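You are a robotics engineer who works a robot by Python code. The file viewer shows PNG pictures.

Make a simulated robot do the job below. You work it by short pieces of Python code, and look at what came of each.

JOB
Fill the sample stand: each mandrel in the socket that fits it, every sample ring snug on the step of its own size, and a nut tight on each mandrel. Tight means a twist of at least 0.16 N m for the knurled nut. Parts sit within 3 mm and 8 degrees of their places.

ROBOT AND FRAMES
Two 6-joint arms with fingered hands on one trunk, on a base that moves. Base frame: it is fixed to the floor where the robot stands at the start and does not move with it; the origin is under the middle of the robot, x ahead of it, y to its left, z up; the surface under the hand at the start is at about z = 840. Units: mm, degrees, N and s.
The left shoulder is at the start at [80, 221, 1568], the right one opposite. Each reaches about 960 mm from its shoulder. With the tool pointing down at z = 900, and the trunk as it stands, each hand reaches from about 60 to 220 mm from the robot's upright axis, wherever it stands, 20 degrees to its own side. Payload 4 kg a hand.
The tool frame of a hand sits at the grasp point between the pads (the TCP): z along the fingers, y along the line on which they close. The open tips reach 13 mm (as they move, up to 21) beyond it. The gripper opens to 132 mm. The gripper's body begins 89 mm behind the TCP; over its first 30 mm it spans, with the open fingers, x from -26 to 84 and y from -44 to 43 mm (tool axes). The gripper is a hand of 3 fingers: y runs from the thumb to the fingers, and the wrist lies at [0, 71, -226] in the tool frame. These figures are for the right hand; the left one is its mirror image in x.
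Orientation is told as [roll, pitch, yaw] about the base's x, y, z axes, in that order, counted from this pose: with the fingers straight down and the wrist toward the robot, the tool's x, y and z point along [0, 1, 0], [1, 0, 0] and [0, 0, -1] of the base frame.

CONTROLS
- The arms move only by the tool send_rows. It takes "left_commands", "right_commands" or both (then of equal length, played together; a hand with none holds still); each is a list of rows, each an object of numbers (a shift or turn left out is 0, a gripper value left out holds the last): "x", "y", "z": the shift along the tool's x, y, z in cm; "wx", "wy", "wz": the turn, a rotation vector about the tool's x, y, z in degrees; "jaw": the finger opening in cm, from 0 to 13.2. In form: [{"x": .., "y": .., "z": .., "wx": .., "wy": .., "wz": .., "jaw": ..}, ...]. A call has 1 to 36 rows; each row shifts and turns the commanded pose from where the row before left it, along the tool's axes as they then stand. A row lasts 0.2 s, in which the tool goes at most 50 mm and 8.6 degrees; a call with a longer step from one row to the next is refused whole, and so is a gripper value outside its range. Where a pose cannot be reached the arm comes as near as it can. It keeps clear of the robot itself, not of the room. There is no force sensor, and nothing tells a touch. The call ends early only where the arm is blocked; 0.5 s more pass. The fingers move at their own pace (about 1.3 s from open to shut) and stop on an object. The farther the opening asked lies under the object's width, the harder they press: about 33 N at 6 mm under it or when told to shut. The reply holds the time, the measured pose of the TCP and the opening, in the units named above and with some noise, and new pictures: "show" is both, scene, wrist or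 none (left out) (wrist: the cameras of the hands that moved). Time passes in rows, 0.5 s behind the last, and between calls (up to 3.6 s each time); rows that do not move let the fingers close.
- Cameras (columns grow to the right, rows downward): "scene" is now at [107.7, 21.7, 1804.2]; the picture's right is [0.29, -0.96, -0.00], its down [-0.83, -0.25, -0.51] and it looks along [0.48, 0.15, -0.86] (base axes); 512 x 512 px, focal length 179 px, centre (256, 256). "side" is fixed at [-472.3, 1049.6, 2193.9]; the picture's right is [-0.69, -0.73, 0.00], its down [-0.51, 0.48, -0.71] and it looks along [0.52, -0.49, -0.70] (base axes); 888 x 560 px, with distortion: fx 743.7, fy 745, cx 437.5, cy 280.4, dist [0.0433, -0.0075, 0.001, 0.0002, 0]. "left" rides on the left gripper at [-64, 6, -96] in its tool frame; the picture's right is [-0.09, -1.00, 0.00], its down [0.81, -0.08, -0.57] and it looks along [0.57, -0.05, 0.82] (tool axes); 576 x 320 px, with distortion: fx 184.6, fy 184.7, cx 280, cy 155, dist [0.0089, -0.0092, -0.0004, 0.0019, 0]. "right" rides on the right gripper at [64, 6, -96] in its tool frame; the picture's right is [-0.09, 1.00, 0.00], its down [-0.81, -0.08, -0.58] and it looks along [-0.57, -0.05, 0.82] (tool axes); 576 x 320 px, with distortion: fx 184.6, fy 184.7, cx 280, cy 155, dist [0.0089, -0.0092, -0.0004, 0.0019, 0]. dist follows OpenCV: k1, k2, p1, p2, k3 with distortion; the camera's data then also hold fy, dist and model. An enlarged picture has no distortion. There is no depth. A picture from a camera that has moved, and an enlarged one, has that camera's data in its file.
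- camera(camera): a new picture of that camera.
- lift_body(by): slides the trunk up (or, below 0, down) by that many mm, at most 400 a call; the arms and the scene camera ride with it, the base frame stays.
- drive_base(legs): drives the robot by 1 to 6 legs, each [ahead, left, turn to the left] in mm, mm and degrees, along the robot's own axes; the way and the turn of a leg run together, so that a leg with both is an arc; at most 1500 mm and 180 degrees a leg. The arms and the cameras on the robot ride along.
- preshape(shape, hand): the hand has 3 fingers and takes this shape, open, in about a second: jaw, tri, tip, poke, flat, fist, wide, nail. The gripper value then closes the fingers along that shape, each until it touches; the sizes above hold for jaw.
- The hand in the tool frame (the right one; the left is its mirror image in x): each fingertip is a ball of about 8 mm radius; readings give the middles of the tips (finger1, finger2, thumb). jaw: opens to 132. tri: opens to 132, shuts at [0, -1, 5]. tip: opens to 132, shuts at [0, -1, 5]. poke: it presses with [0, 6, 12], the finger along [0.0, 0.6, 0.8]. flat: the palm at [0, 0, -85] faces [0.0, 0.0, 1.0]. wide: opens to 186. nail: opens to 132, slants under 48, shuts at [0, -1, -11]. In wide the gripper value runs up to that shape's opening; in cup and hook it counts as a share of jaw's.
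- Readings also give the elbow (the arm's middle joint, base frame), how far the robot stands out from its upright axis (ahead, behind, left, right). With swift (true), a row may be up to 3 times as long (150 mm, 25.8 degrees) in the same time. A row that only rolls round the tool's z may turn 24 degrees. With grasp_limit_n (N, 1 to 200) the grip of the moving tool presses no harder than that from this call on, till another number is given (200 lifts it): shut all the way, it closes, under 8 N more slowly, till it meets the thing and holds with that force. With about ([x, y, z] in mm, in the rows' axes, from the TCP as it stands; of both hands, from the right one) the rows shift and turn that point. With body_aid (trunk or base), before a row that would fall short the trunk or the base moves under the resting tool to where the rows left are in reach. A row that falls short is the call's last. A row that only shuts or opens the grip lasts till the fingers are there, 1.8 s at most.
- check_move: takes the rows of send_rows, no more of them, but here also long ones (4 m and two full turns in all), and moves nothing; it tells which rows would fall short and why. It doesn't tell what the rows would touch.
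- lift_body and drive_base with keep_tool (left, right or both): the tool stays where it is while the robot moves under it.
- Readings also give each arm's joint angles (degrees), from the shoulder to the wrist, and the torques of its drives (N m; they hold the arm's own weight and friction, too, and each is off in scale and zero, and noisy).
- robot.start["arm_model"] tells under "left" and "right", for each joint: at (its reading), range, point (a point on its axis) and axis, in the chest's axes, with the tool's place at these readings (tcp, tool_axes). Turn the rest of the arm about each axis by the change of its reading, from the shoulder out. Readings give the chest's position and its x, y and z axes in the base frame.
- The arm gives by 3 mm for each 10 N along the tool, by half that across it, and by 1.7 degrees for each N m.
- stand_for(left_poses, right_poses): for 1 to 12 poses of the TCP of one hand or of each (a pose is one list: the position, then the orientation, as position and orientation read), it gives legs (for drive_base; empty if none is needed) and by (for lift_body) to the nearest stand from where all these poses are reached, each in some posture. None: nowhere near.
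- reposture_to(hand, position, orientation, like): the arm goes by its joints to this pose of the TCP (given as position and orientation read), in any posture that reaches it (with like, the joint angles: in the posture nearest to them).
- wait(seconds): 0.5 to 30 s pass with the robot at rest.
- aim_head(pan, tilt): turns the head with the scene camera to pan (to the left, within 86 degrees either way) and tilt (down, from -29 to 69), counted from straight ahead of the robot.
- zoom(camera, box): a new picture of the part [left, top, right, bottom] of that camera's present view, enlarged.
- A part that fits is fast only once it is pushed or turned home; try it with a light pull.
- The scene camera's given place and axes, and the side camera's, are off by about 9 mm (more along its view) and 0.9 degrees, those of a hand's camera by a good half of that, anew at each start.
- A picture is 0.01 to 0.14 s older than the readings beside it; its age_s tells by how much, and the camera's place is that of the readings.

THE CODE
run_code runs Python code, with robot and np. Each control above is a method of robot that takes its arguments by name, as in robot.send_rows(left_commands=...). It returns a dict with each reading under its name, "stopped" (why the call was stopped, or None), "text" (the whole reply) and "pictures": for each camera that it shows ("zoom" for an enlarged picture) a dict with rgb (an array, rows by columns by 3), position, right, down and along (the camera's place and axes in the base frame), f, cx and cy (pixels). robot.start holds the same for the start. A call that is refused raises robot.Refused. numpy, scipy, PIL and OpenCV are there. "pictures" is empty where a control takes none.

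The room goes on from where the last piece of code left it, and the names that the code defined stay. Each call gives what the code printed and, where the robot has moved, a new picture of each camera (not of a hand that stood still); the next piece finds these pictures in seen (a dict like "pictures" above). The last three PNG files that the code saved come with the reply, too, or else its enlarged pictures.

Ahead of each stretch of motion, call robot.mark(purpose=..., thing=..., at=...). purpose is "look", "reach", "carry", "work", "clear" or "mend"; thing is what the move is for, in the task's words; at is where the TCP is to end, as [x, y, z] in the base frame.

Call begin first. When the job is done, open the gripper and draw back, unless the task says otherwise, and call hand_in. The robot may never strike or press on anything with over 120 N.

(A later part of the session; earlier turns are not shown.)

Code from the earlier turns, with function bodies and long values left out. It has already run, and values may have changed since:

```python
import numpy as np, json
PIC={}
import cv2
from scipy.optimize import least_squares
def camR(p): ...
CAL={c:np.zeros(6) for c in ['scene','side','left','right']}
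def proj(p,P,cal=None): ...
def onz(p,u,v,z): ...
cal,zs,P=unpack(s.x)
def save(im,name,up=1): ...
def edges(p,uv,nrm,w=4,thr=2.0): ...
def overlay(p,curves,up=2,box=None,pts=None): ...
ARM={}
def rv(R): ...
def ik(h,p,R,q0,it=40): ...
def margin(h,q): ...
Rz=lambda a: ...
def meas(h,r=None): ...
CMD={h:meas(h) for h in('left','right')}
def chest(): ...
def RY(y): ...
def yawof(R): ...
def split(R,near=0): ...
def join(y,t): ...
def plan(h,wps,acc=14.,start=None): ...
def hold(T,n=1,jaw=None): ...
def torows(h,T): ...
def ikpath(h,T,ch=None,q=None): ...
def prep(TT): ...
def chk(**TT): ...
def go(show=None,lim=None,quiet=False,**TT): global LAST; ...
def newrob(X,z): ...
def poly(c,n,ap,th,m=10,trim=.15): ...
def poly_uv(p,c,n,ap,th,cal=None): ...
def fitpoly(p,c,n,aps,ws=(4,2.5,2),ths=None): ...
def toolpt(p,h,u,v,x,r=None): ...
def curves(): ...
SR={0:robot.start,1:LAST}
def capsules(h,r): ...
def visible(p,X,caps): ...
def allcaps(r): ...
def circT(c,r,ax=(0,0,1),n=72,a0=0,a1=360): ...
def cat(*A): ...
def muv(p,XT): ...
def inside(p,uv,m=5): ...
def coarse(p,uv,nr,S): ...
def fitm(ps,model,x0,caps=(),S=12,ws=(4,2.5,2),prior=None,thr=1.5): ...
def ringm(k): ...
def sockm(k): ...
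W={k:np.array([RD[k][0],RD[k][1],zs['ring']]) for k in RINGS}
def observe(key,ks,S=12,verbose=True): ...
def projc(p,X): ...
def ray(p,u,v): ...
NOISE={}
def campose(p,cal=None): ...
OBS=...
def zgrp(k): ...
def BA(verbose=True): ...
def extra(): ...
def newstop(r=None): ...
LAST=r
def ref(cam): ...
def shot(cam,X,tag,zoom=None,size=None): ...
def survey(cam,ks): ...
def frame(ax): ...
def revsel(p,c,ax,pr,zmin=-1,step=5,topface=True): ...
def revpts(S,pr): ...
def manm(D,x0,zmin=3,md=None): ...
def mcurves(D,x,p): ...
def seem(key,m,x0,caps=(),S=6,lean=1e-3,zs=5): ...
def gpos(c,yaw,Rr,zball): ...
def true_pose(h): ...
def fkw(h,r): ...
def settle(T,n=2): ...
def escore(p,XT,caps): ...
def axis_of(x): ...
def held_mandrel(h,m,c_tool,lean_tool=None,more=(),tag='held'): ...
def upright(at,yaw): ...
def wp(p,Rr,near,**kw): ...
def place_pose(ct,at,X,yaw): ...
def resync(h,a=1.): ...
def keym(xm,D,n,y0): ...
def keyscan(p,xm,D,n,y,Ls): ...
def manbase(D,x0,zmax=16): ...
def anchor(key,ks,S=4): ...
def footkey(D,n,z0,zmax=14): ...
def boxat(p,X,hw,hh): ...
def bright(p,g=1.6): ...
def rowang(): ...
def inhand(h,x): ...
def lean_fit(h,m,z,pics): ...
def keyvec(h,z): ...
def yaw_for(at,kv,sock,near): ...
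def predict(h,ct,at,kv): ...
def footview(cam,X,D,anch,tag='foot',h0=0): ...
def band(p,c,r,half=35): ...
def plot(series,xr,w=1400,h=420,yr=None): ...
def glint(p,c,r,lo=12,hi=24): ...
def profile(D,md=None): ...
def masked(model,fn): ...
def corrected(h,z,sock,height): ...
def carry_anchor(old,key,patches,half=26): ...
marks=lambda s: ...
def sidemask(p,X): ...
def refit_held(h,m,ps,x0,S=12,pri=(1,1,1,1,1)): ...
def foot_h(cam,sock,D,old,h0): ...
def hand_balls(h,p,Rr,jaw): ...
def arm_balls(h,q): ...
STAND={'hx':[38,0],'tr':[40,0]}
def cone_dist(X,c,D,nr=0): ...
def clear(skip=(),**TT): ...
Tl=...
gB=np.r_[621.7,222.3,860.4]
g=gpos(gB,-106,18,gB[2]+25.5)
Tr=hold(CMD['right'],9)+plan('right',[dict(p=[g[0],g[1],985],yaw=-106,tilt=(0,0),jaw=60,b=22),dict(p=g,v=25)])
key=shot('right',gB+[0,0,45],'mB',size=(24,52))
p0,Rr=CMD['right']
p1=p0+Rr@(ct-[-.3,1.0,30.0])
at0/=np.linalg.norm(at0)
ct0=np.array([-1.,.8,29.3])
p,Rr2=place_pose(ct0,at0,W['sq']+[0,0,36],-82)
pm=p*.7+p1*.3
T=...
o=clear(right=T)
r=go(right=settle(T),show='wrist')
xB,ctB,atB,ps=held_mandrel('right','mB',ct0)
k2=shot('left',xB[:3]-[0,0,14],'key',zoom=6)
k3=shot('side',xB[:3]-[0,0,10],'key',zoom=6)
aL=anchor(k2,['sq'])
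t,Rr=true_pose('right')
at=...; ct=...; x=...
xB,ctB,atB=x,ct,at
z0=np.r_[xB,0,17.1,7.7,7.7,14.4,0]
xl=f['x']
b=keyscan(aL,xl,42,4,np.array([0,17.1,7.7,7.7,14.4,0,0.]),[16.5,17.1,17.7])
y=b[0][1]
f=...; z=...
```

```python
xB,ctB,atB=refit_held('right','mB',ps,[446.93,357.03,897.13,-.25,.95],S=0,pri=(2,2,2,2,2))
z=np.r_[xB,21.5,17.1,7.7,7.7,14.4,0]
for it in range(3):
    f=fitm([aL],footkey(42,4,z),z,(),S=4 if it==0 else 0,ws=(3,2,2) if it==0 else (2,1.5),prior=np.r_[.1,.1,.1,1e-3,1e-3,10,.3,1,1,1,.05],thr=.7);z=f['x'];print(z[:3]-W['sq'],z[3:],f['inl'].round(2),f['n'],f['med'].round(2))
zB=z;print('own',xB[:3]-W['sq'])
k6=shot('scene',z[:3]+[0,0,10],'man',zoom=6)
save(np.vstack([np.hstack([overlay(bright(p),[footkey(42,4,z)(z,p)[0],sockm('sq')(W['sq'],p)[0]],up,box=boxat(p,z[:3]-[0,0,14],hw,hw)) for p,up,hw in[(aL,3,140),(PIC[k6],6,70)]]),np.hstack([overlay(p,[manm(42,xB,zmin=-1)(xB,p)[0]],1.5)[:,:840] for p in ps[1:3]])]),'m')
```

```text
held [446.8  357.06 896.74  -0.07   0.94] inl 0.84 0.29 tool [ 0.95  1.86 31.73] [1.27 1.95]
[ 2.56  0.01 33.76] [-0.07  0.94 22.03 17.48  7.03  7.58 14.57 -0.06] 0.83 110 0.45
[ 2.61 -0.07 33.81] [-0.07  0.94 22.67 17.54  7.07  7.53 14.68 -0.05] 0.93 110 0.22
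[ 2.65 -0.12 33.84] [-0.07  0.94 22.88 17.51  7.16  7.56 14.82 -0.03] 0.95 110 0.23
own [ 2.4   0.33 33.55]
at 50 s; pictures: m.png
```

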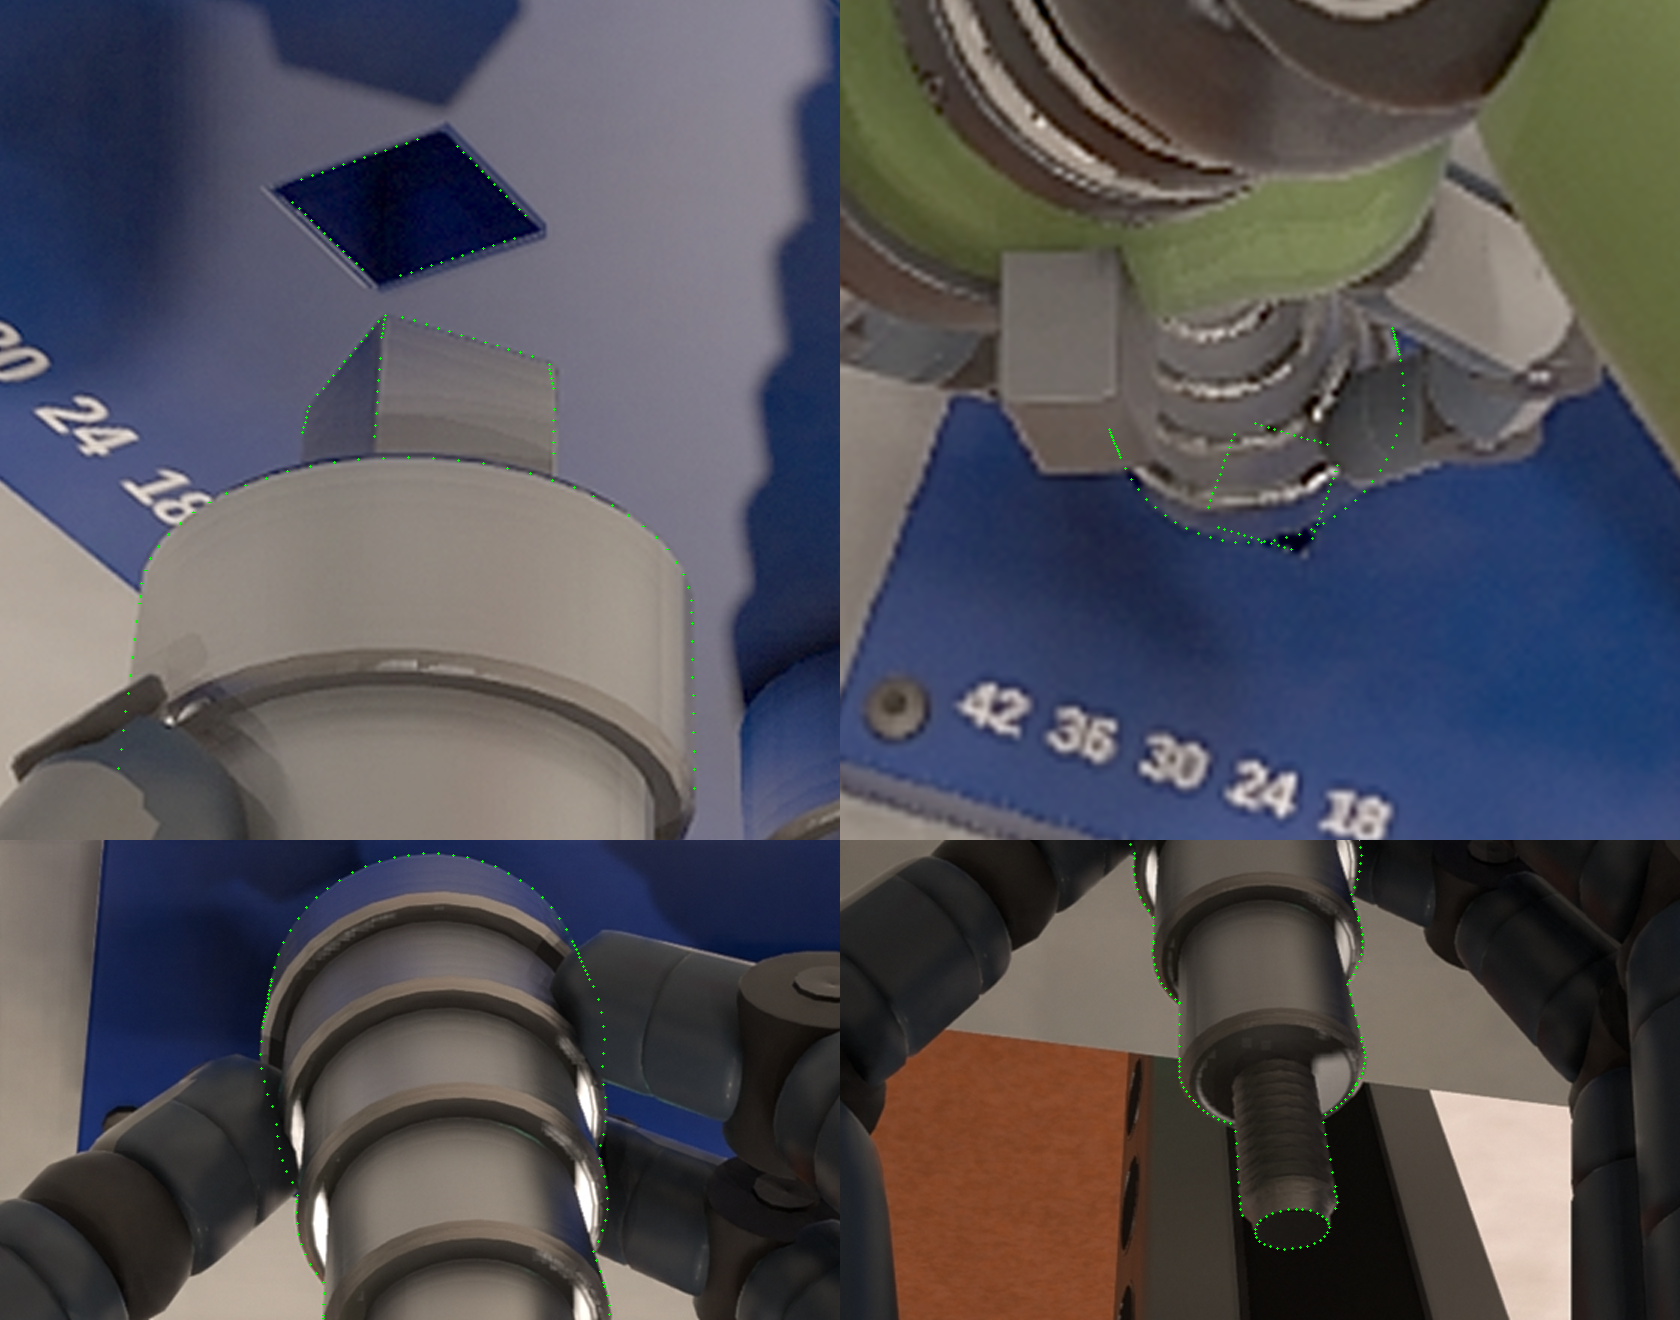

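```python
kvB=keyvec('right',zB);aL18=aL
p,Rr=corrected('right',zB,'sq',20.8);print(p,split(Rr,-110))
T=settle(plan('right',[wp(p,Rr,-110,v=34)]));o=clear(right=T);assert o['right ik'][0]<1
robot.mark(purpose='carry',thing='42 mandrel to the square socket',at=p.tolist())
r=go(right=T);newstop();print(r['right_fingertips'])
k2=shot('left',W['sq']+[0,0,20],'key',zoom=6)
aL=carry_anchor(aL18,k2,marks('sq')+[W['sq']+Rz(rowang()-90)@np.array([-33,0,.5])])
survey('right',[26,32,36,40,28]);BA(False)
z=np.r_[predict('right',ctB,atB,kvB),zB[6:]];print('expected',z[:3]-W['sq'],z[3:6])
ps=[PIC[shot('right',z[:3]+[0,0,zz],'h%d'%zz,size=sz)] for zz,sz in[(47,(23,52)),(14,(23,16)),(80,(11,17))]]
xB2,ct_,at_=refit_held('right','mB',ps,z,S=7);print('own',xB2[:3]-W['sq']);z[:5]=xB2
for it in range(2):
    f=fitm([aL],footkey(42,4,z),z,(),S=4 if it==0 else 0,ws=(3,2,2) if it==0 else (2,1.5),prior=np.r_[.1,.1,.1,1e-3,1e-3,3,[.01]*5],thr=.7);z=f['x'];print(z[:3]-W['sq'],z[3:6],f['inl'].round(2),f['n'],f['med'].round(2))
k6=shot('scene',z[:3]+[0,0,10],'man',zoom=6)
save(np.vstack([np.hstack([overlay(bright(p),[footkey(42,4,z)(z,p)[0],sockm('sq')(W['sq'],p)[0]],up,box=boxat(p,z[:3]-[0,0,8],hw,hw)) for p,up,hw in[(aL,4,105),(PIC[k6],6,70)]]),np.hstack([overlay(p,[manm(42,xB2,zmin=-1)(xB2,p)[0]],1.5)[:,:840] for p in ps[1:3]])]),'m')
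```

```text
[444.35 359.56 915.37] (np.float64(-115.69160198789041), array([-1.91,  0.07]))
10 rows {'right ik': (np.float64(0.0), np.float64(19.4)), 'r-hx': (39.3, 7), 'r-stand': (37.6, 9)}
t 52.2 right [442.7 359.5 914.2] off [-1.65 -0.06 -1.17] [-0.01 -0.37  0.11] w 31.3
[[12.2, 22.0, 5.2], [-12.3, 21.5, 4.0], [0.4, -21.0, 2.1]]
carry anchor [[-2.12, 3.04], [-3.04, 2.23], [-2.9, 2.15]]
right [(32, [3.7, 0.4])]
expected [-0.99 -0.25 19.68] [ -0.01  -0.4  -10.73]
held [443.37 358.02 883.63  -0.1   -0.13] inl 0.84 0.41 tool [ 0.32  0.5  30.95] [1.07 1.74]
own [-0.97  1.27 20.41]
[-0.69  0.57 20.92] [ -0.1   -0.13 -11.49] 0.61 108 0.84
[-0.64  0.43 21.07] [ -0.1   -0.13 -10.93] 0.86 109 0.41
at 52 s; pictures: scene, right, side, m.png
```

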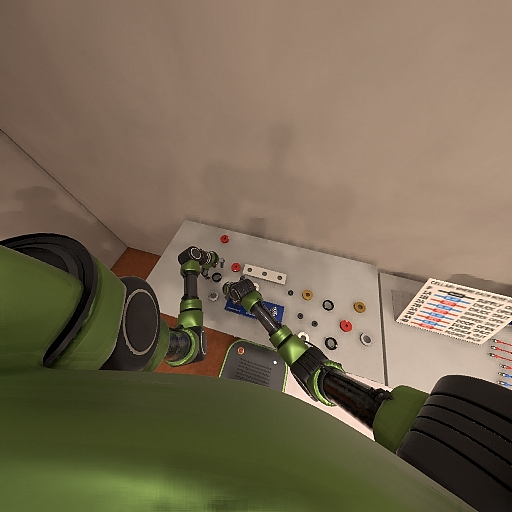

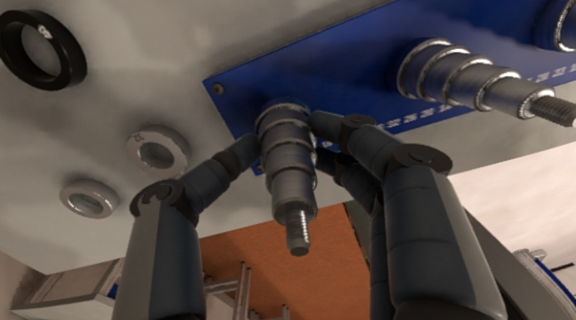

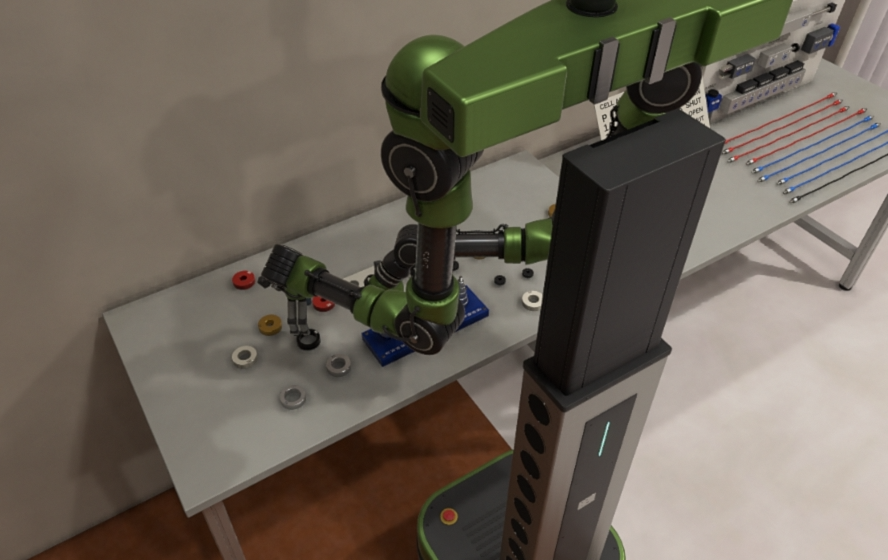

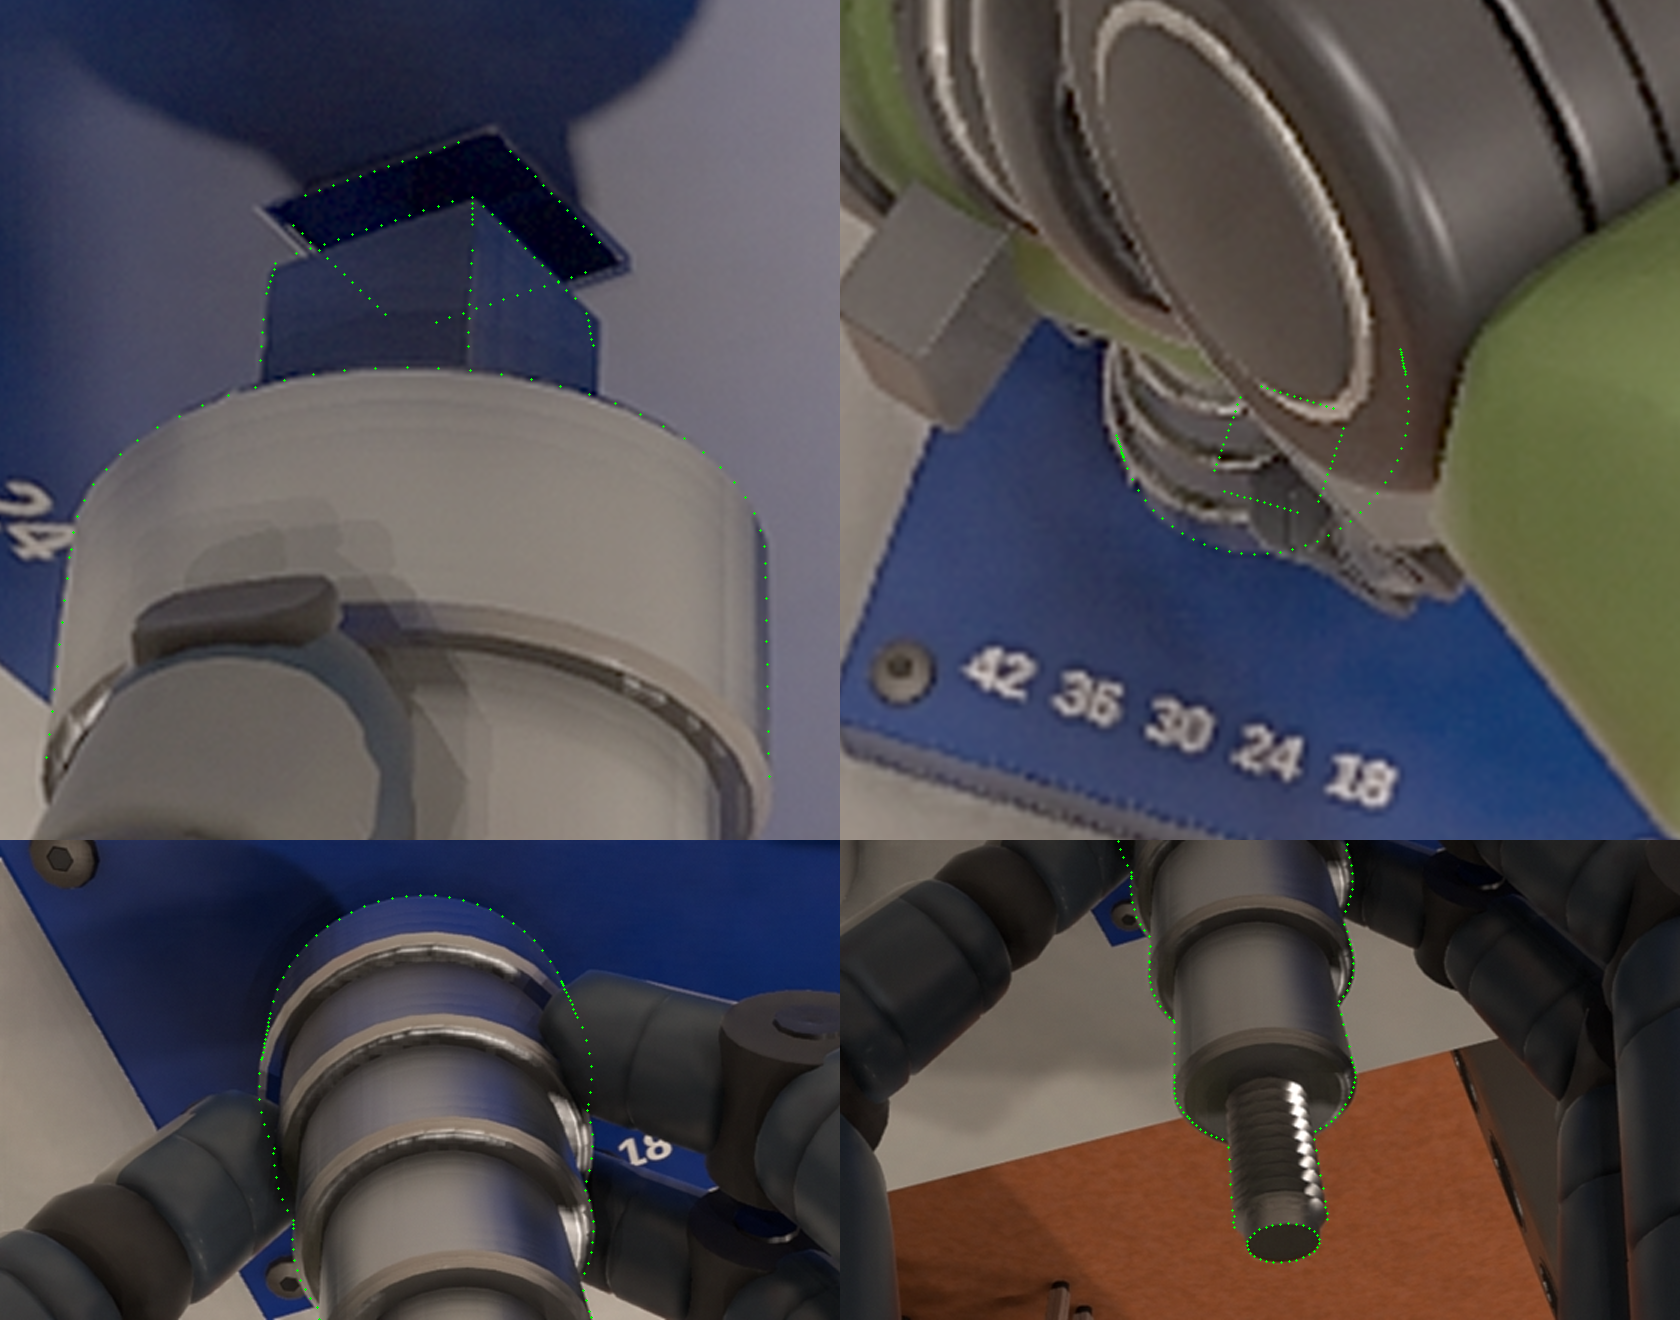

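```python
seenk=set()
for k,p in PIC.items():
    if p['cam'] in('left','right'):
        t,Rr=meas(p['cam'],SR[p['stop']]);v=Rr.T@(np.array(p['position'])-t);kk=(p['cam'],p['stop'],tuple(v.round(0)))
        if kk not in seenk: seenk.add(kk);print(k,v,np.round(Rr.T@p['along'],3).tolist(),p.get('age_s'))
```

```text
l1 [-63.53   6.01 -93.99] [0.572, -0.054, 0.818] 0.028
r1 [ 64.2    7.13 -96.71] [-0.572, -0.053, 0.819] 0.043
1right [ 64.94   4.13 -96.98] [-0.574, -0.053, 0.817] 0.054
1left [-64.05   4.31 -97.32] [0.573, -0.055, 0.817] 0.039
2left [-64.27   4.5  -95.64] [0.572, -0.052, 0.819] 0.051
2right [ 62.15   5.27 -96.98] [-0.571, -0.052, 0.819] 0.033
3right [ 65.83   5.61 -96.88] [-0.572, -0.053, 0.819] 0.057
4right [ 64.36   4.64 -97.18] [-0.573, -0.056, 0.818] 0.03
4left [-65.26   6.34 -96.34] [0.572, -0.051, 0.819] 0.048
5right [ 64.46   4.99 -95.31] [-0.571, -0.054, 0.819] 0.035
5left [-65.26   6.34 -96.34] [0.572, -0.051, 0.819] 0.053
6left [-65.26   6.34 -96.34] [0.572, -0.051, 0.819] 0.04
6right [ 65.17   4.48 -97.14] [-0.573, -0.051, 0.818] 0.056
7left [-65.29   6.43 -96.34] [0.572, -0.051, 0.819] 0.044
7right [ 63.1    7.2  -96.74] [-0.571, -0.053, 0.82] 0.026
8left [-62.58   5.09 -95.72] [0.572, -0.053, 0.819] 0.048
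9left [-62.99   3.41 -97.33] [0.571, -0.054, 0.819] 0.05
9right [ 65.05   6.39 -96.54] [-0.572, -0.055, 0.818] 0.033
11left [-64.27   4.35 -96.73] [0.571, -0.054, 0.819] 0.044
12left [-64.72   6.38 -97.  ] [0.571, -0.053, 0.819] 0.053
12right [ 64.37   5.24 -95.59] [-0.573, -0.053, 0.818] 0.035
13left [-65.04   6.15 -97.6 ] [0.572, -0.055, 0.818] 0.047
13right [ 64.42   6.06 -96.27] [-0.573, -0.053, 0.818] 0.029
14right [ 64.44   6.16 -96.17] [-0.573, -0.053, 0.818] 0.033
14left [-64.58   6.07 -96.42] [0.573, -0.053, 0.818] 0.051
15right [ 64.44   6.16 -96.27] [-0.573, -0.053, 0.818] 0.038
16right [ 63.68   4.19 -97.08] [-0.574, -0.055, 0.817] 0.024
17left [-62.77   7.1  -98.21] [0.572, -0.056, 0.818] 0.055
17right [ 62.8    6.21 -97.78] [-0.573, -0.054, 0.818] 0.037
18right [ 64.21   6.24 -94.78] [-0.574, -0.053, 0.817] 0.031
18left [-62.77   7.1  -98.21] [0.572, -0.056, 0.818] 0.049
19left [-62.84   7.   -98.12] [0.572, -0.055, 0.818] 0.053
19right [ 63.18   4.81 -95.71] [-0.572, -0.053, 0.819] 0.035
at 52 s; pictures: none, as the robot has not moved
```

```python
MOUNT={}
for h,sx in(('left',-1),('right',1)):
    Rs=[meas(h,SR[p['stop']])[1].T@camR(p) for p in PIC.values() if p['cam']==h and 'dist' in p];U_,_,Vt=np.linalg.svd(np.mean(Rs,0));MOUNT[h]=(np.array([64.*sx,5.8,-96.3]),U_@Vt)
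ZERO={c:np.zeros(6) for c in CAL}
def tool_of(p):
    o,Rc=campose(p,ZERO);m,Rm=MOUNT[p['cam']];Rt=Rc@Rm.T;return o-Rt@m,Rt
def true_pose(h):
    assert SR[max(SR)] is LAST
    p=ref(h)
    if (h,p['stop']) in NOISE: return tool_of(p)
    a,A=tool_of(p);b,B=meas(h);return (a+b)/2,cv2.Rodrigues(.5*rv(B@A.T))[0]@A
def standF(): return W['hx'],Rz(rowang()-90)
ST=dict(x0=-54.,x1=45.,y0=-150.,y1=150.,z=.5)
def outline(st=None,step=3.):
    s=st or ST;c,F=standF();X=[];T=[]
    for x in(s['x0'],s['x1']):
        for y in np.arange(-146,147,step): X.append([x,y,s['z']]);T.append([0,1,0])
    for y in(s['y0'],s['y1']):
        for x in np.arange(-50,42,step): X.append([x,y,s['z']]);T.append([1,0,0])
    return c+np.array(X)@F.T,np.array(T,float)@F.T
def edge_offsets(key,anch):
    p=anchor(key,anch,S=5) if anch else PIC[key];c,F=standF();o=F.T@(campose(p)[0]-c);out={}
    X,T=outline();L=(X-c)@F;uv,nr=muv(p,(X,T));vis=inside(p,uv)&visible(p,X,allcaps(SR[p['stop']]))
    for nm,ax in(('x0',0),('x1',0),('y0',1),('y1',1)):
        m=vis&(abs(L[:,ax]-ST[nm])<1e-6)
        if m.sum()<8: continue
        e,ok,g=edges(p,uv[m],nr[m],7,1.)
        v=np.array([(F.T@(onz(p,*q,c[2]+ST['z'])-c))[ax] for q in e[ok]])
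        far=(o[ax]-ST[nm])*np.sign(ST[nm])<0
        if len(v)>6: out[nm]=('far' if far else 'near',round(float(np.median(v)),2),round(float(np.median(abs(v-np.median(v)))),2),len(v))
    print(key,out)
edge_offsets('sS',['sq','hx','tr']);edge_offsets('cStand',['hx','tr']);edge_offsets('1l_tr',['tr']);edge_offsets('1l_sq',['sq']);edge_offsets('lSq',['sq']);edge_offsets('1r_sq',['sq']);edge_offsets('2r_tr',['tr']);edge_offsets('2l_hx',['hx']);edge_offsets('17l_sq',['sq']);edge_offsets('12r_tr',['tr']);edge_offsets('3r_tr',['tr']);edge_offsets('14l_sq',['sq'])
```

```text
anchor sS [-0.11 -0.16 -0.03] 156
sS {'x0': ('near', -55.12, 0.07, 98), 'x1': ('far', 44.11, 0.03, 98), 'y0': ('far', -148.98, 0.01, 31), 'y1': ('near', 150.28, 0.04, 31)}
anchor cStand [-0.01 -0.1  -0.17] 108
cStand {'x0': ('near', -58.48, 1.78, 94), 'x1': ('far', 44.51, 0.15, 88), 'y0': ('near', -153.23, 0.09, 31), 'y1': ('far', 148.43, 2.43, 29)}
anchor 1l_tr [-0.01 -0.18 -0.41] 32
1l_tr {'x0': ('far', -54.0, 0.02, 10), 'x1': ('near', 45.06, 0.02, 25), 'y0': ('far', -149.18, 0.03, 23)}
anchor 1l_sq [-0.21  0.11 -0.52] 48
1l_sq {'x0': ('far', -54.12, 0.01, 9), 'x1': ('near', 44.88, 0.03, 12)}
anchor lSq [-0.13 -0.07 -0.45] 48
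lSq {'x0': ('far', -54.08, 0.01, 9), 'x1': ('near', 44.98, 0.01, 14), 'y1': ('far', 149.14, 0.02, 20)}
anchor 1r_sq [-0.01 -0.14 -0.05] 48
1r_sq {'x0': ('far', -53.74, 0.1, 25), 'x1': ('near', 46.0, 0.12, 34), 'y1': ('far', 148.52, 0.01, 21)}
anchor 2r_tr [-0.11  0.12 -0.14] 36
2r_tr {'x0': ('far', -53.68, 0.03, 50), 'x1': ('near', 45.14, 0.04, 42), 'y0': ('far', -149.31, 0.04, 31)}
anchor 2l_hx [ 0.04 -0.11 -0.29] 72
2l_hx {'x0': ('far', -53.88, 0.03, 47), 'x1': ('near', 45.19, 0.04, 42)}
anchor 17l_sq [ 0.05 -0.01 -0.36] 48
17l_sq {'x0': ('far', -54.0, 0.03, 32), 'x1': ('near', 44.09, 0.03, 41), 'y1': ('near', 150.11, 0.08, 28)}
anchor 12r_tr [-0.1  -0.09 -0.25] 36
12r_tr {'x0': ('far', -53.7, 0.1, 52), 'x1': ('near', 45.39, 0.06, 40), 'y0': ('near', -149.59, 0.03, 31)}
anchor 3r_tr [ 0.08 -0.29 -0.41] 36
3r_tr {'x0': ('far', -53.45, 0.08, 42), 'x1': ('near', 45.55, 0.09, 33), 'y0': ('far', -149.35, 0.03, 31)}
anchor 14l_sq [ 0.02 -0.03 -0.31] 48
14l_sq {'y1': ('far', 148.66, 0.01, 15)}
at 52 s; pictures: none, as the robot has not moved
```

```python
ST.update(x0=-53.9,x1=44.2,y0=-149.1,y1=149.0)
def stand_caps():
    C=[]
    for s,(D,nr) in STAND.items():
        C+=[(W[s]+[0,0,8],W[s]+[0,0,40],D/2+4),(W[s]+[0,0,40],W[s]+[0,0,92],D/2-3)]
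        if nr: C.append((W[s]+[0,0,8],W[s]+[0,0,16*nr-8],33))
    return C
def far_outline(p,near=None,rad=130):
    c,F=standF();X,T=outline();L=(X-c)@F;o=F.T@(campose(p)[0]-c);k=np.zeros(len(X),bool)
    for nm,ax in(('x0',0),('x1',0),('y0',1),('y1',1)):
        if (o[ax]-ST[nm])*np.sign(ST[nm])<-15: k|=abs(L[:,ax]-ST[nm])<1e-6
    if near is not None: k&=np.linalg.norm((X-near)[:,:2],axis=1)<rad
    return X[k],T[k]
def localize(h,near,extra_caps=(),socks=(),verbose=True):
    """refine this stop's pose of a hand camera on the stand's edges, free sockets and rings seen"""
    p0=ref(h);i=p0['stop'];caps=allcaps(LAST)+stand_caps()+list(extra_caps)
    X,T=far_outline(p0,near);o,Rc=campose(p0);ok=(((X-o)@Rc)[:,2]>20)&inside(p0,proj(p0,X),4)&visible(p0,X,caps);X,T=X[ok],T[ok];left=np.ones(len(X),bool);E=[]
    while left.sum()>3 and len(E)<4:
        uv=proj(p0,X);cnt=[(left&(abs(uv-q)<[66,36]).all(1)).sum() if l else 0 for q,l in zip(uv,left)];j=int(np.argmax(cnt))
        if cnt[j]<4:break
        p=PIC[shot(h,X[j],'edge%d'%len(E),zoom=4)];m=left&inside(p,proj(p,X),12);left&=~m;left[j]=False
        uv,nr=muv(p,(X[m],T[m]));e,k,g=edges(p,uv,nr,8,1.5);E.append((p,X[m][k],e[k],nr[k]))
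    O=[a for a in OBS if PIC[a['key']]['cam']==h and PIC[a['key']]['stop']==i]
    a_,A=tool_of(dict(p0,stop=None));b_,B=meas(h);mean=np.r_[(b_-a_)/2,np.degrees(rv(B@A.T))/2];sg=np.r_[[.5]*3,[.06]*3]
    N=sum(len(e[1]) for e in E)
    def f(n):
        NOISE[(h,i)]=n;r=[]
        for p,X,e,nr in E:
            o,Rc=campose(p);r+=list(((proj(p,X)-e)*nr).sum(1)*((X-o)@Rc)[:,2]/p['f']/.15/np.sqrt(max(N/3,1)))
        for a in O:
            p=PIC[a['key']];o,Rc=campose(p);r+=list((proj(p,W[a['k']])-a['uv'])*((W[a['k']]-o)@Rc)[2]/p['f']/.2)
        return np.r_[r,(n-mean)/sg]
    s=least_squares(f,mean,loss='soft_l1',f_scale=.7);NOISE[(h,i)]=s.x
    if verbose: print('localize',h,s.x,'prior',mean[:3],'edges',N,'rings',len(O),'rms mm',(np.sqrt(np.mean(s.fun[:N]**2))*.15*np.sqrt(max(N/3,1))).round(2) if N else None)
localize('right',W['sq'],[(z[:3]+[0,0,8],z[:3]+[0,0,40],25),(z[:3]+[0,0,40],z[:3]+[0,0,92],17)])
xB2,ct_,at_=refit_held('right','mB',ps,xB2,S=7);print('own',xB2[:3]-W['sq']);z[:5]=xB2
for it in range(2):
    f=fitm([aL],footkey(42,4,z),z,(),S=4 if it==0 else 0,ws=(3,2,2) if it==0 else (2,1.5),prior=np.r_[.1,.1,.1,1e-3,1e-3,3,[.01]*5],thr=.7);z=f['x'];print(z[:3]-W['sq'],z[3:6],f['inl'].round(2),f['n'],f['med'].round(2))
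```

```text
localize right [ 0.86 -0.53  0.32  0.07 -0.    0.03] prior [ 0.13 -0.59  0.34] edges 23 rings 1 rms mm 0.05
held [443.81 357.4  883.63  -0.08  -0.2 ] inl 0.83 0.41 tool [ 1.06  1.45 30.3 ] [1.12 1.76]
own [-0.53  0.65 20.41]
[-0.64  0.41 20.84] [ -0.08  -0.2  -10.83] 0.67 109 0.54
[-0.67  0.33 20.99] [ -0.08  -0.2  -10.7 ] 0.84 110 0.38
at 52 s; pictures: 271_zoom.png, 272_zoom.png
```

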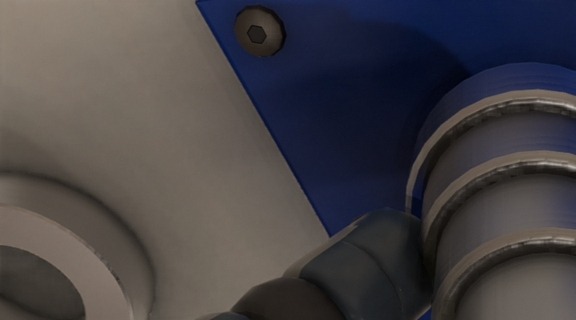

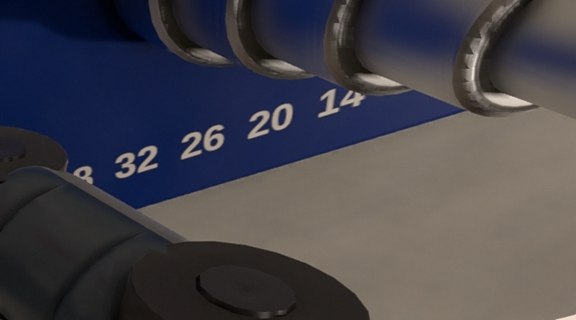

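```python
z[:3]=W['sq']+[-.52,.48,20.9]
p1,R1=corrected('right',z,'sq',19.8);print(p1-CMD['right'][0])
T=[(p1,R1,None),(p1,R1,None)]+[(p1-[0,0,d],R1,None) for d in(2,4,6.5,9)]
robot.mark(purpose='carry',thing='42 mandrel into the square socket',at=(p1-[0,0,19.8]).tolist())
r=go(right=T);newstop();print(r['right_fingertips'],r['right_joint torques'],SR[max(SR)-1]['right_joint torques'])
a,x=foot_h('left','sq',42,aL18,np.arange(8,19,1.5))
if x[2]-W['sq'][2]<13.5:
    robot.mark(purpose='work',thing='press the 42 mandrel home',at=(p1-[0,0,19.8]).tolist())
    r=go(right=[(p1-[0,0,d],R1,None) for d in(12.5,16,19.5,22.5,25.3,25.3)]);newstop();print(r['right_joint torques'])
    a,x=foot_h('left','sq',42,aL18,np.arange(-1,9,1.5))
save(overlay(bright(a),[manbase(42,x,12)(x,a)[0]],2),'m')
```

```text
[ 0.57 -0.38 -1.11]
t 53.9 right [444.5 359.3 905.1] off [-0.42  0.11 -0.16] [ 0.1  -0.41  0.22] w 31.4
[[12.2, 22.0, 5.2], [-12.3, 21.5, 4.0], [0.4, -21.0, 2.1]] [0.98, 14.7, 0.29, 8.58, -0.14, 1.13, -0.31] [0.92, 14.15, -0.18, 8.51, -0.2, 0.67, -0.16]
carry anchor [[-2.24, 3.28], [-2.79, 2.82]]
foot [ 0.04 -0.04 10.94] 0.9
t 55.3 right [444.6 358.5 892.6] off [-0.32 -0.69  3.64] [ 0.28 -0.5   0.02] w 31.5
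[1.75, 12.43, -0.13, 5.48, -0.67, 1.42, -0.58]
carry anchor [[3.07, 1.79], [3.64, 1.98]]
foot [ 0.02 -0.02 -0.16] 0.94
at 55 s; pictures: scene, right, side, m.png
```

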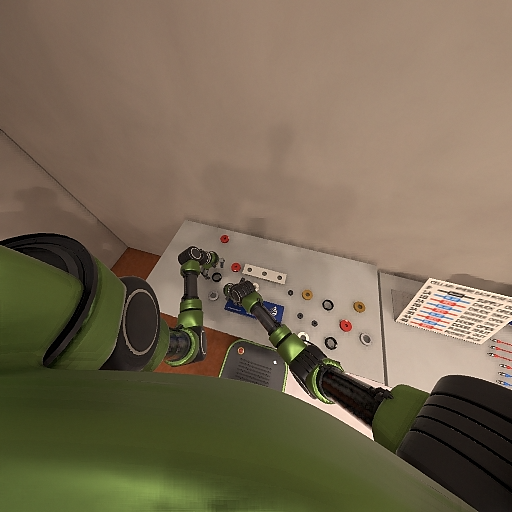

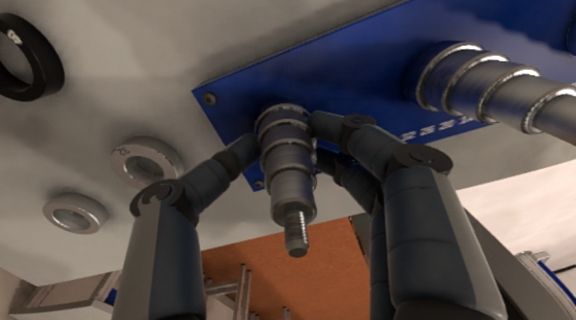

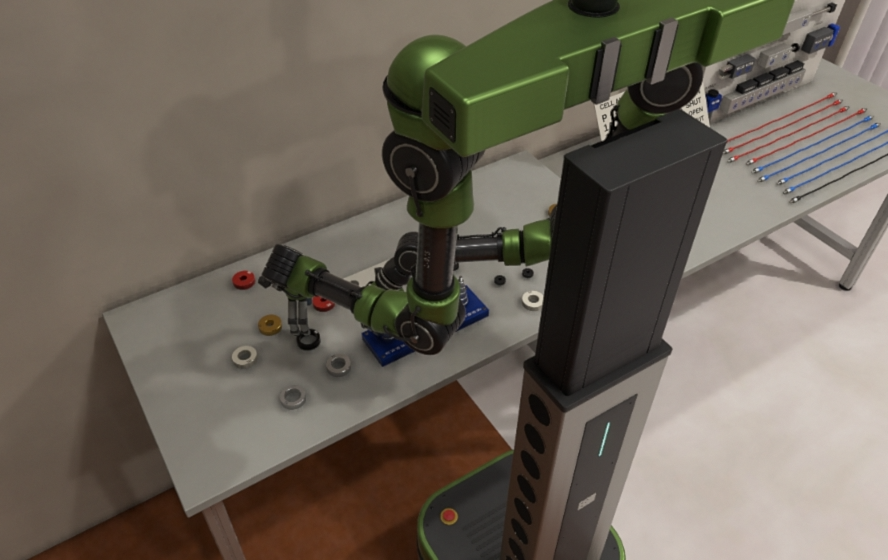

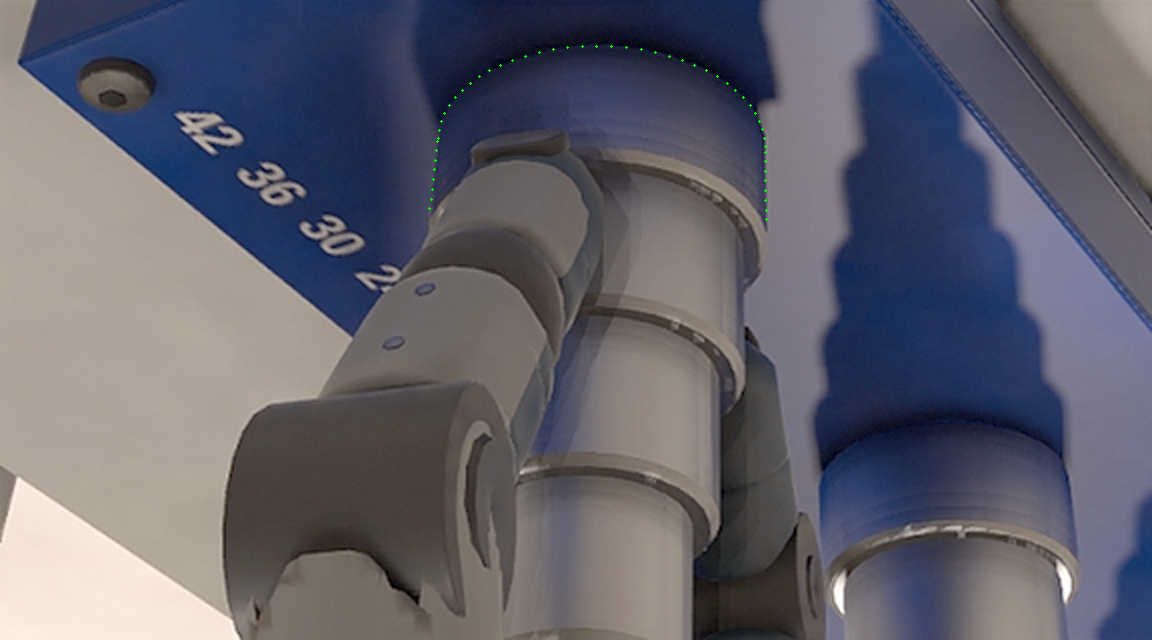

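```python
STAND['sq']=[42,0]
RO=27.93;RH=14.96
def ringsel(p,c,ax,k,creases=False,bottom=True):
    """c: centre of the top face. rows: radius, depth, angle"""
    F=frame(ax);o=F.T@(campose(p)[0]-c);a0=np.arctan2(o[1],o[0]);d=np.hypot(o[0],o[1]);ri=k/2+.28;S=[]
    for a in np.radians(np.arange(0,360,3)):
        f_=np.cos(a-a0)*d-RO
        if f_<-3 or creases: S.append((RO-.2,.2,a))
        if f_>3 and bottom: S.append((RO-.2,RH-.2,a))
    for a in np.radians(np.arange(0,360,max(3,120/ri/1.5))):
        f_=np.cos(a-a0)*d-ri
        if f_>3 or creases: S.append((ri+.2,.2,a))
    return np.array(S)
def ring5(k,x0,**kw):
    sel={}
    def m(x,p):
        if id(p) not in sel: sel[id(p)]=ringsel(p,np.array(x0[:3]),axis_of(x0),k,**kw)
        S=sel[id(p)];F=frame(axis_of(x));a=S[:,2]
        return x[:3]+np.stack([S[:,0]*np.cos(a),S[:,0]*np.sin(a),-S[:,1]],1)@F.T,np.stack([-np.sin(a),np.cos(a),0*a],1)@F.T
    return m
def ring_look(h,k):
    key=shot(h,W[k]-[0,0,5],'r%d'%k,size=(33,10));p=PIC[key];x=np.r_[W[k],0,0];caps=allcaps(LAST)
    f=fitm(p,ring5(k,x,creases=True,bottom=False),x,caps,S=16,prior=np.array([5,5,.02,1e-3,1e-3]));x=f['x']
    g=fitm(p,ring5(k,x,creases=True,bottom=False),x,caps,S=0,ws=(3,2),prior=np.array([5,5,5,1e-3,1e-3]))
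    t,Rr=tool_of(p);print('ring',k,'seen at',x[:3]-W[k],'inl',f['inl'].round(2),'free z',g['x'][:3]-W[k],g['inl'].round(2),'n',f['n'],'/',f['N'])
    assert f['inl']>.55 and np.linalg.norm(x[:3]-W[k])<4
    # hand's place as this picture has it, height shared with the reading
    dz=.5*(meas(h)[0][2]-t[2]) if (h,p['stop']) not in NOISE else 0
    dz=.6*dz+.4*np.clip(W[k][2]-g['x'][2],-1.5,1.5)
    o=campose(p)[0];d=x[:3]-o;c=o+d*(W[k][2]-dz-o[2])/d[2]
    return t+(W[k]-c)-CMD[h][0],key   # true TCP minus commanded
offL,key=ring_look('left',40);print(offL,'reading',meas('left')[0]-CMD['left'][0],np.degrees(rv(true_pose('left')[1]@CMD['left'][1].T)))
x=np.r_[W[40],0,0];f=fitm(PIC[key],ring5(40,x),x,(),S=10,prior=np.array([5,5,5,3,3]));print(f['x'],f['inl'])
save(overlay(bright(PIC[key]),[ring5(40,f['x'])(f['x'],PIC[key])[0]],2.5),'m')
for h,s in[('left','sq'),('left','hx'),('left','tr'),('right','sq'),('right','hx'),('right','tr')]+[('left',k) for k in(40,36,32,30,26,20,18,16)]+[('right',k) for k in(42,38,34,28,24,22,14,'n1','n2','n3')]:
    c,A=chest();out=[];X=W.get(s,P[s])
    for zz in(855,995):
        ok=[]
        for sg in(1,-1):
            az=np.degrees(np.arctan2(*(X-(c+A@ARM[h]['pt'][1]))[1::-1]));y0=int(az+(115 if h=='left' else -115));q=np.array([0,10,80,35,-70,115.])
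            for y in range(y0,y0+sg*100,sg*5):
                q,e=ik(h,A.T@(np.r_[X[:2],zz]-c),A.T@RY(y),q)
                if e>.5 or margin(h,q)<6: break
                ok.append(y)
        out.append((min(ok),max(ok)) if ok else None)
    print(h,s,out)
```

```text
ring 40 seen at [ 0.18 -1.38  0.01] inl 0.61 free z [ 0.43 -0.87  1.38] 0.73 n 212 / 212
[-0.36 -2.53 -0.11] reading [ 0.25 -3.15  0.1 ] [-0.11 -0.05  0.12]
[578.   493.56 856.47  -0.85  -1.35] 0.9466666666666667
left sq [(31, 151), (71, 151)]
left hx [(12, 132), (52, 132)]
left tr [(-12, 118), (33, 118)]
right sq [(-124, -14), (-124, -29)]
right hx [(-132, 18), (-132, -47)]
right tr [(-143, -18), (-143, -63)]
left 40 [(37, 177), (92, 177)]
left 36 [(76, 201), (121, 201)]
left 32 [(59, 179), (99, 179)]
left 30 [(82, 192), (97, 192)]
left 26 [(9, 144), (59, 139)]
left 20 [(80, 180), (85, 180)]
left 18 [None, None]
left 16 [(29, 164), (74, 159)]
right 42 [(-190, -45), (-190, -105)]
right 38 [(-210, -85), (-205, -125)]
right 34 [(-223, -88), (-223, -138)]
right 28 [(-175, -50), (-170, -90)]
right 24 [(-208, -103), (-208, -113)]
right 22 [(-174, -24), (-169, -89)]
right 14 [(-208, -83), (-208, -123)]
right n1 [(-161, -11), (-161, -76)]
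right n2 [(-167, -47), (-167, -87)]
right n3 [(-182, -62), (-182, -102)]
at 55 s; pictures: m.png
```

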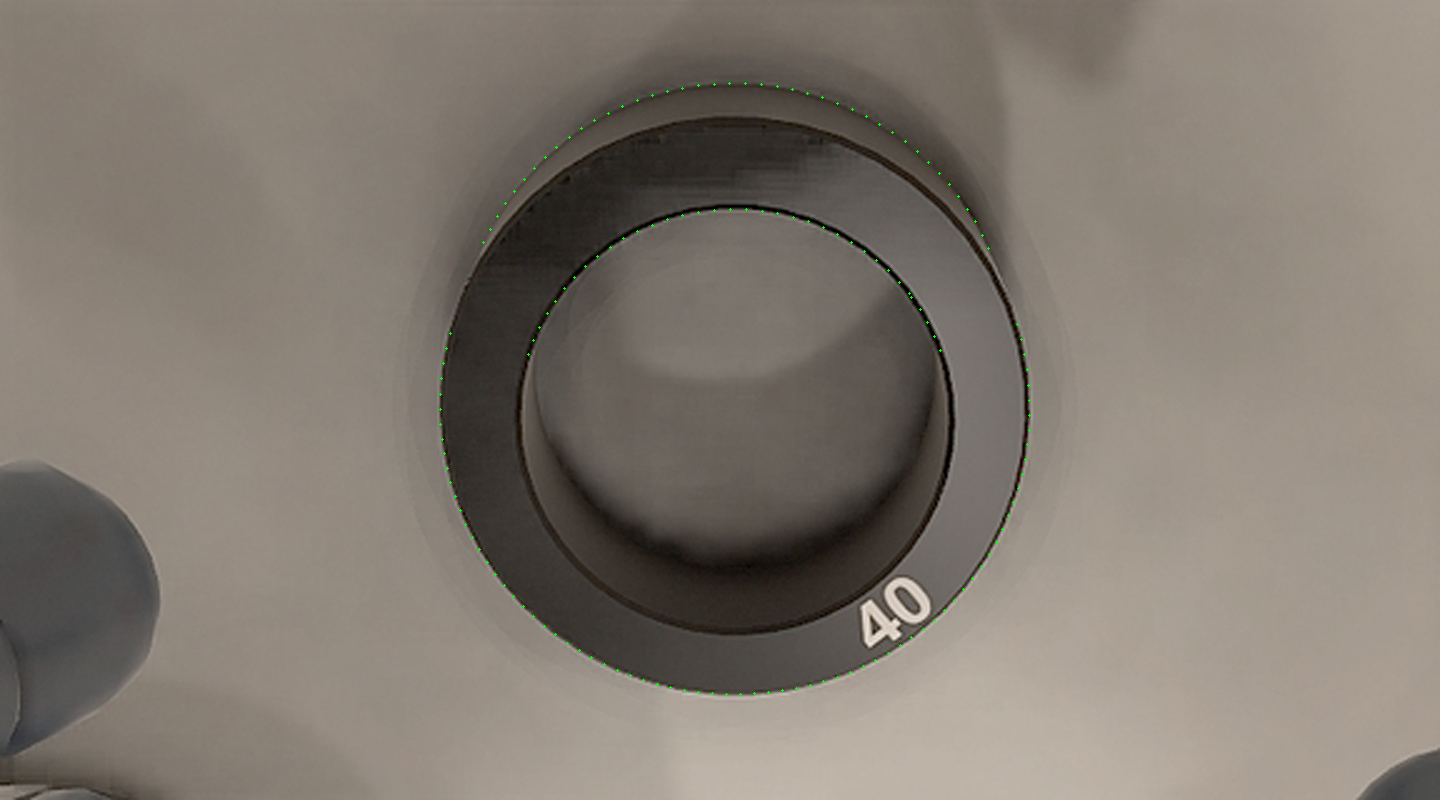

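```python
def ringdims(key,k):
    p=PIC[key];x0=np.r_[W[k],0,0];S=ringsel(p,x0[:3],[0,0,1],k);caps=allcaps(SR[p['stop']])
    def m(x,p):
        r_=np.where(S[:,0]<27,S[:,0]+x[4],S[:,0]);d=np.where(S[:,1]>5,S[:,1]+x[3],S[:,1]);a=S[:,2]
        return x[:3]+np.stack([r_*np.cos(a),r_*np.sin(a),-d],1),np.stack([-np.sin(a),np.cos(a),0*a],1)
    f=fitm(p,m,np.r_[W[k],0,0],caps,S=10,ws=(4,3,2),prior=np.array([5,5,5,2,1.]))
    if f: o=campose(p)[0];print(key,'dist',np.linalg.norm(W[k]-o).round(),'elev',np.degrees(np.arcsin((o[2]-W[k][2])/np.linalg.norm(W[k]-o))).round(),'scale',(np.linalg.norm(f['x'][:3]-o)/np.linalg.norm(W[k]-o)).round(4),'dh,dri',f['x'][3:],f['inl'].round(2))
ringdims(key,40)
for kk in['17l_40','18l_40','17l_26','2l_16','11l_26','11l_40','12l_16','14l_28','18r_32','19r_32','17r_16','1r_22','1r_24','1r_28','2l_36','1l_38']: ringdims(kk,int(kk.split('_')[1]))
```

```text
21l_r40 dist 185.0 elev 71.0 scale 0.9935 dh,dri [ 0.37 -0.36] 0.98
17l_40 dist 185.0 elev 70.0 scale 0.9922 dh,dri [ 0.16 -0.39] 0.98
18l_40 dist 185.0 elev 70.0 scale 0.9929 dh,dri [ 0.24 -0.38] 0.96
17l_26 dist 331.0 elev 32.0 scale 0.9969 dh,dri [ 0.6  -0.15] 0.89
2l_16 dist 259.0 elev 73.0 scale 0.9925 dh,dri [-1.37  0.25] 1.0
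11l_26 dist 303.0 elev 55.0 scale 0.9999 dh,dri [ 0.74 -0.04] 0.96
11l_40 dist 320.0 elev 51.0 scale 0.9925 dh,dri [ 0.  -0.4] 0.99
12l_16 dist 155.0 elev 61.0 scale 0.9964 dh,dri [-0.25  0.06] 0.98
14l_28 dist 253.0 elev 38.0 scale 0.9937 dh,dri [-0.51 -0.27] 0.91
18r_32 dist 209.0 elev 53.0 scale 0.9979 dh,dri [-1.34  0.04] 0.97
19r_32 dist 221.0 elev 44.0 scale 1.0027 dh,dri [-0.21  0.23] 0.93
17r_16 dist 232.0 elev 34.0 scale 0.997 dh,dri [ 0.47 -0.24] 0.96
1r_22 dist 260.0 elev 71.0 scale 1.0052 dh,dri [3.57 0.45] 0.94
1r_24 dist 396.0 elev 38.0 scale 0.9958 dh,dri [ 0.49 -0.14] 0.98
1r_28 dist 394.0 elev 39.0 scale 0.9971 dh,dri [ 0.85 -0.18] 0.95
2l_36 dist 443.0 elev 34.0 scale 1.0065 dh,dri [1.13 0.32] 0.88
1l_38 dist 521.0 elev 28.0 scale 1.0 dh,dri [ 0.53 -0.16] 0.96
at 55 s; pictures: none, as the robot has not moved
```

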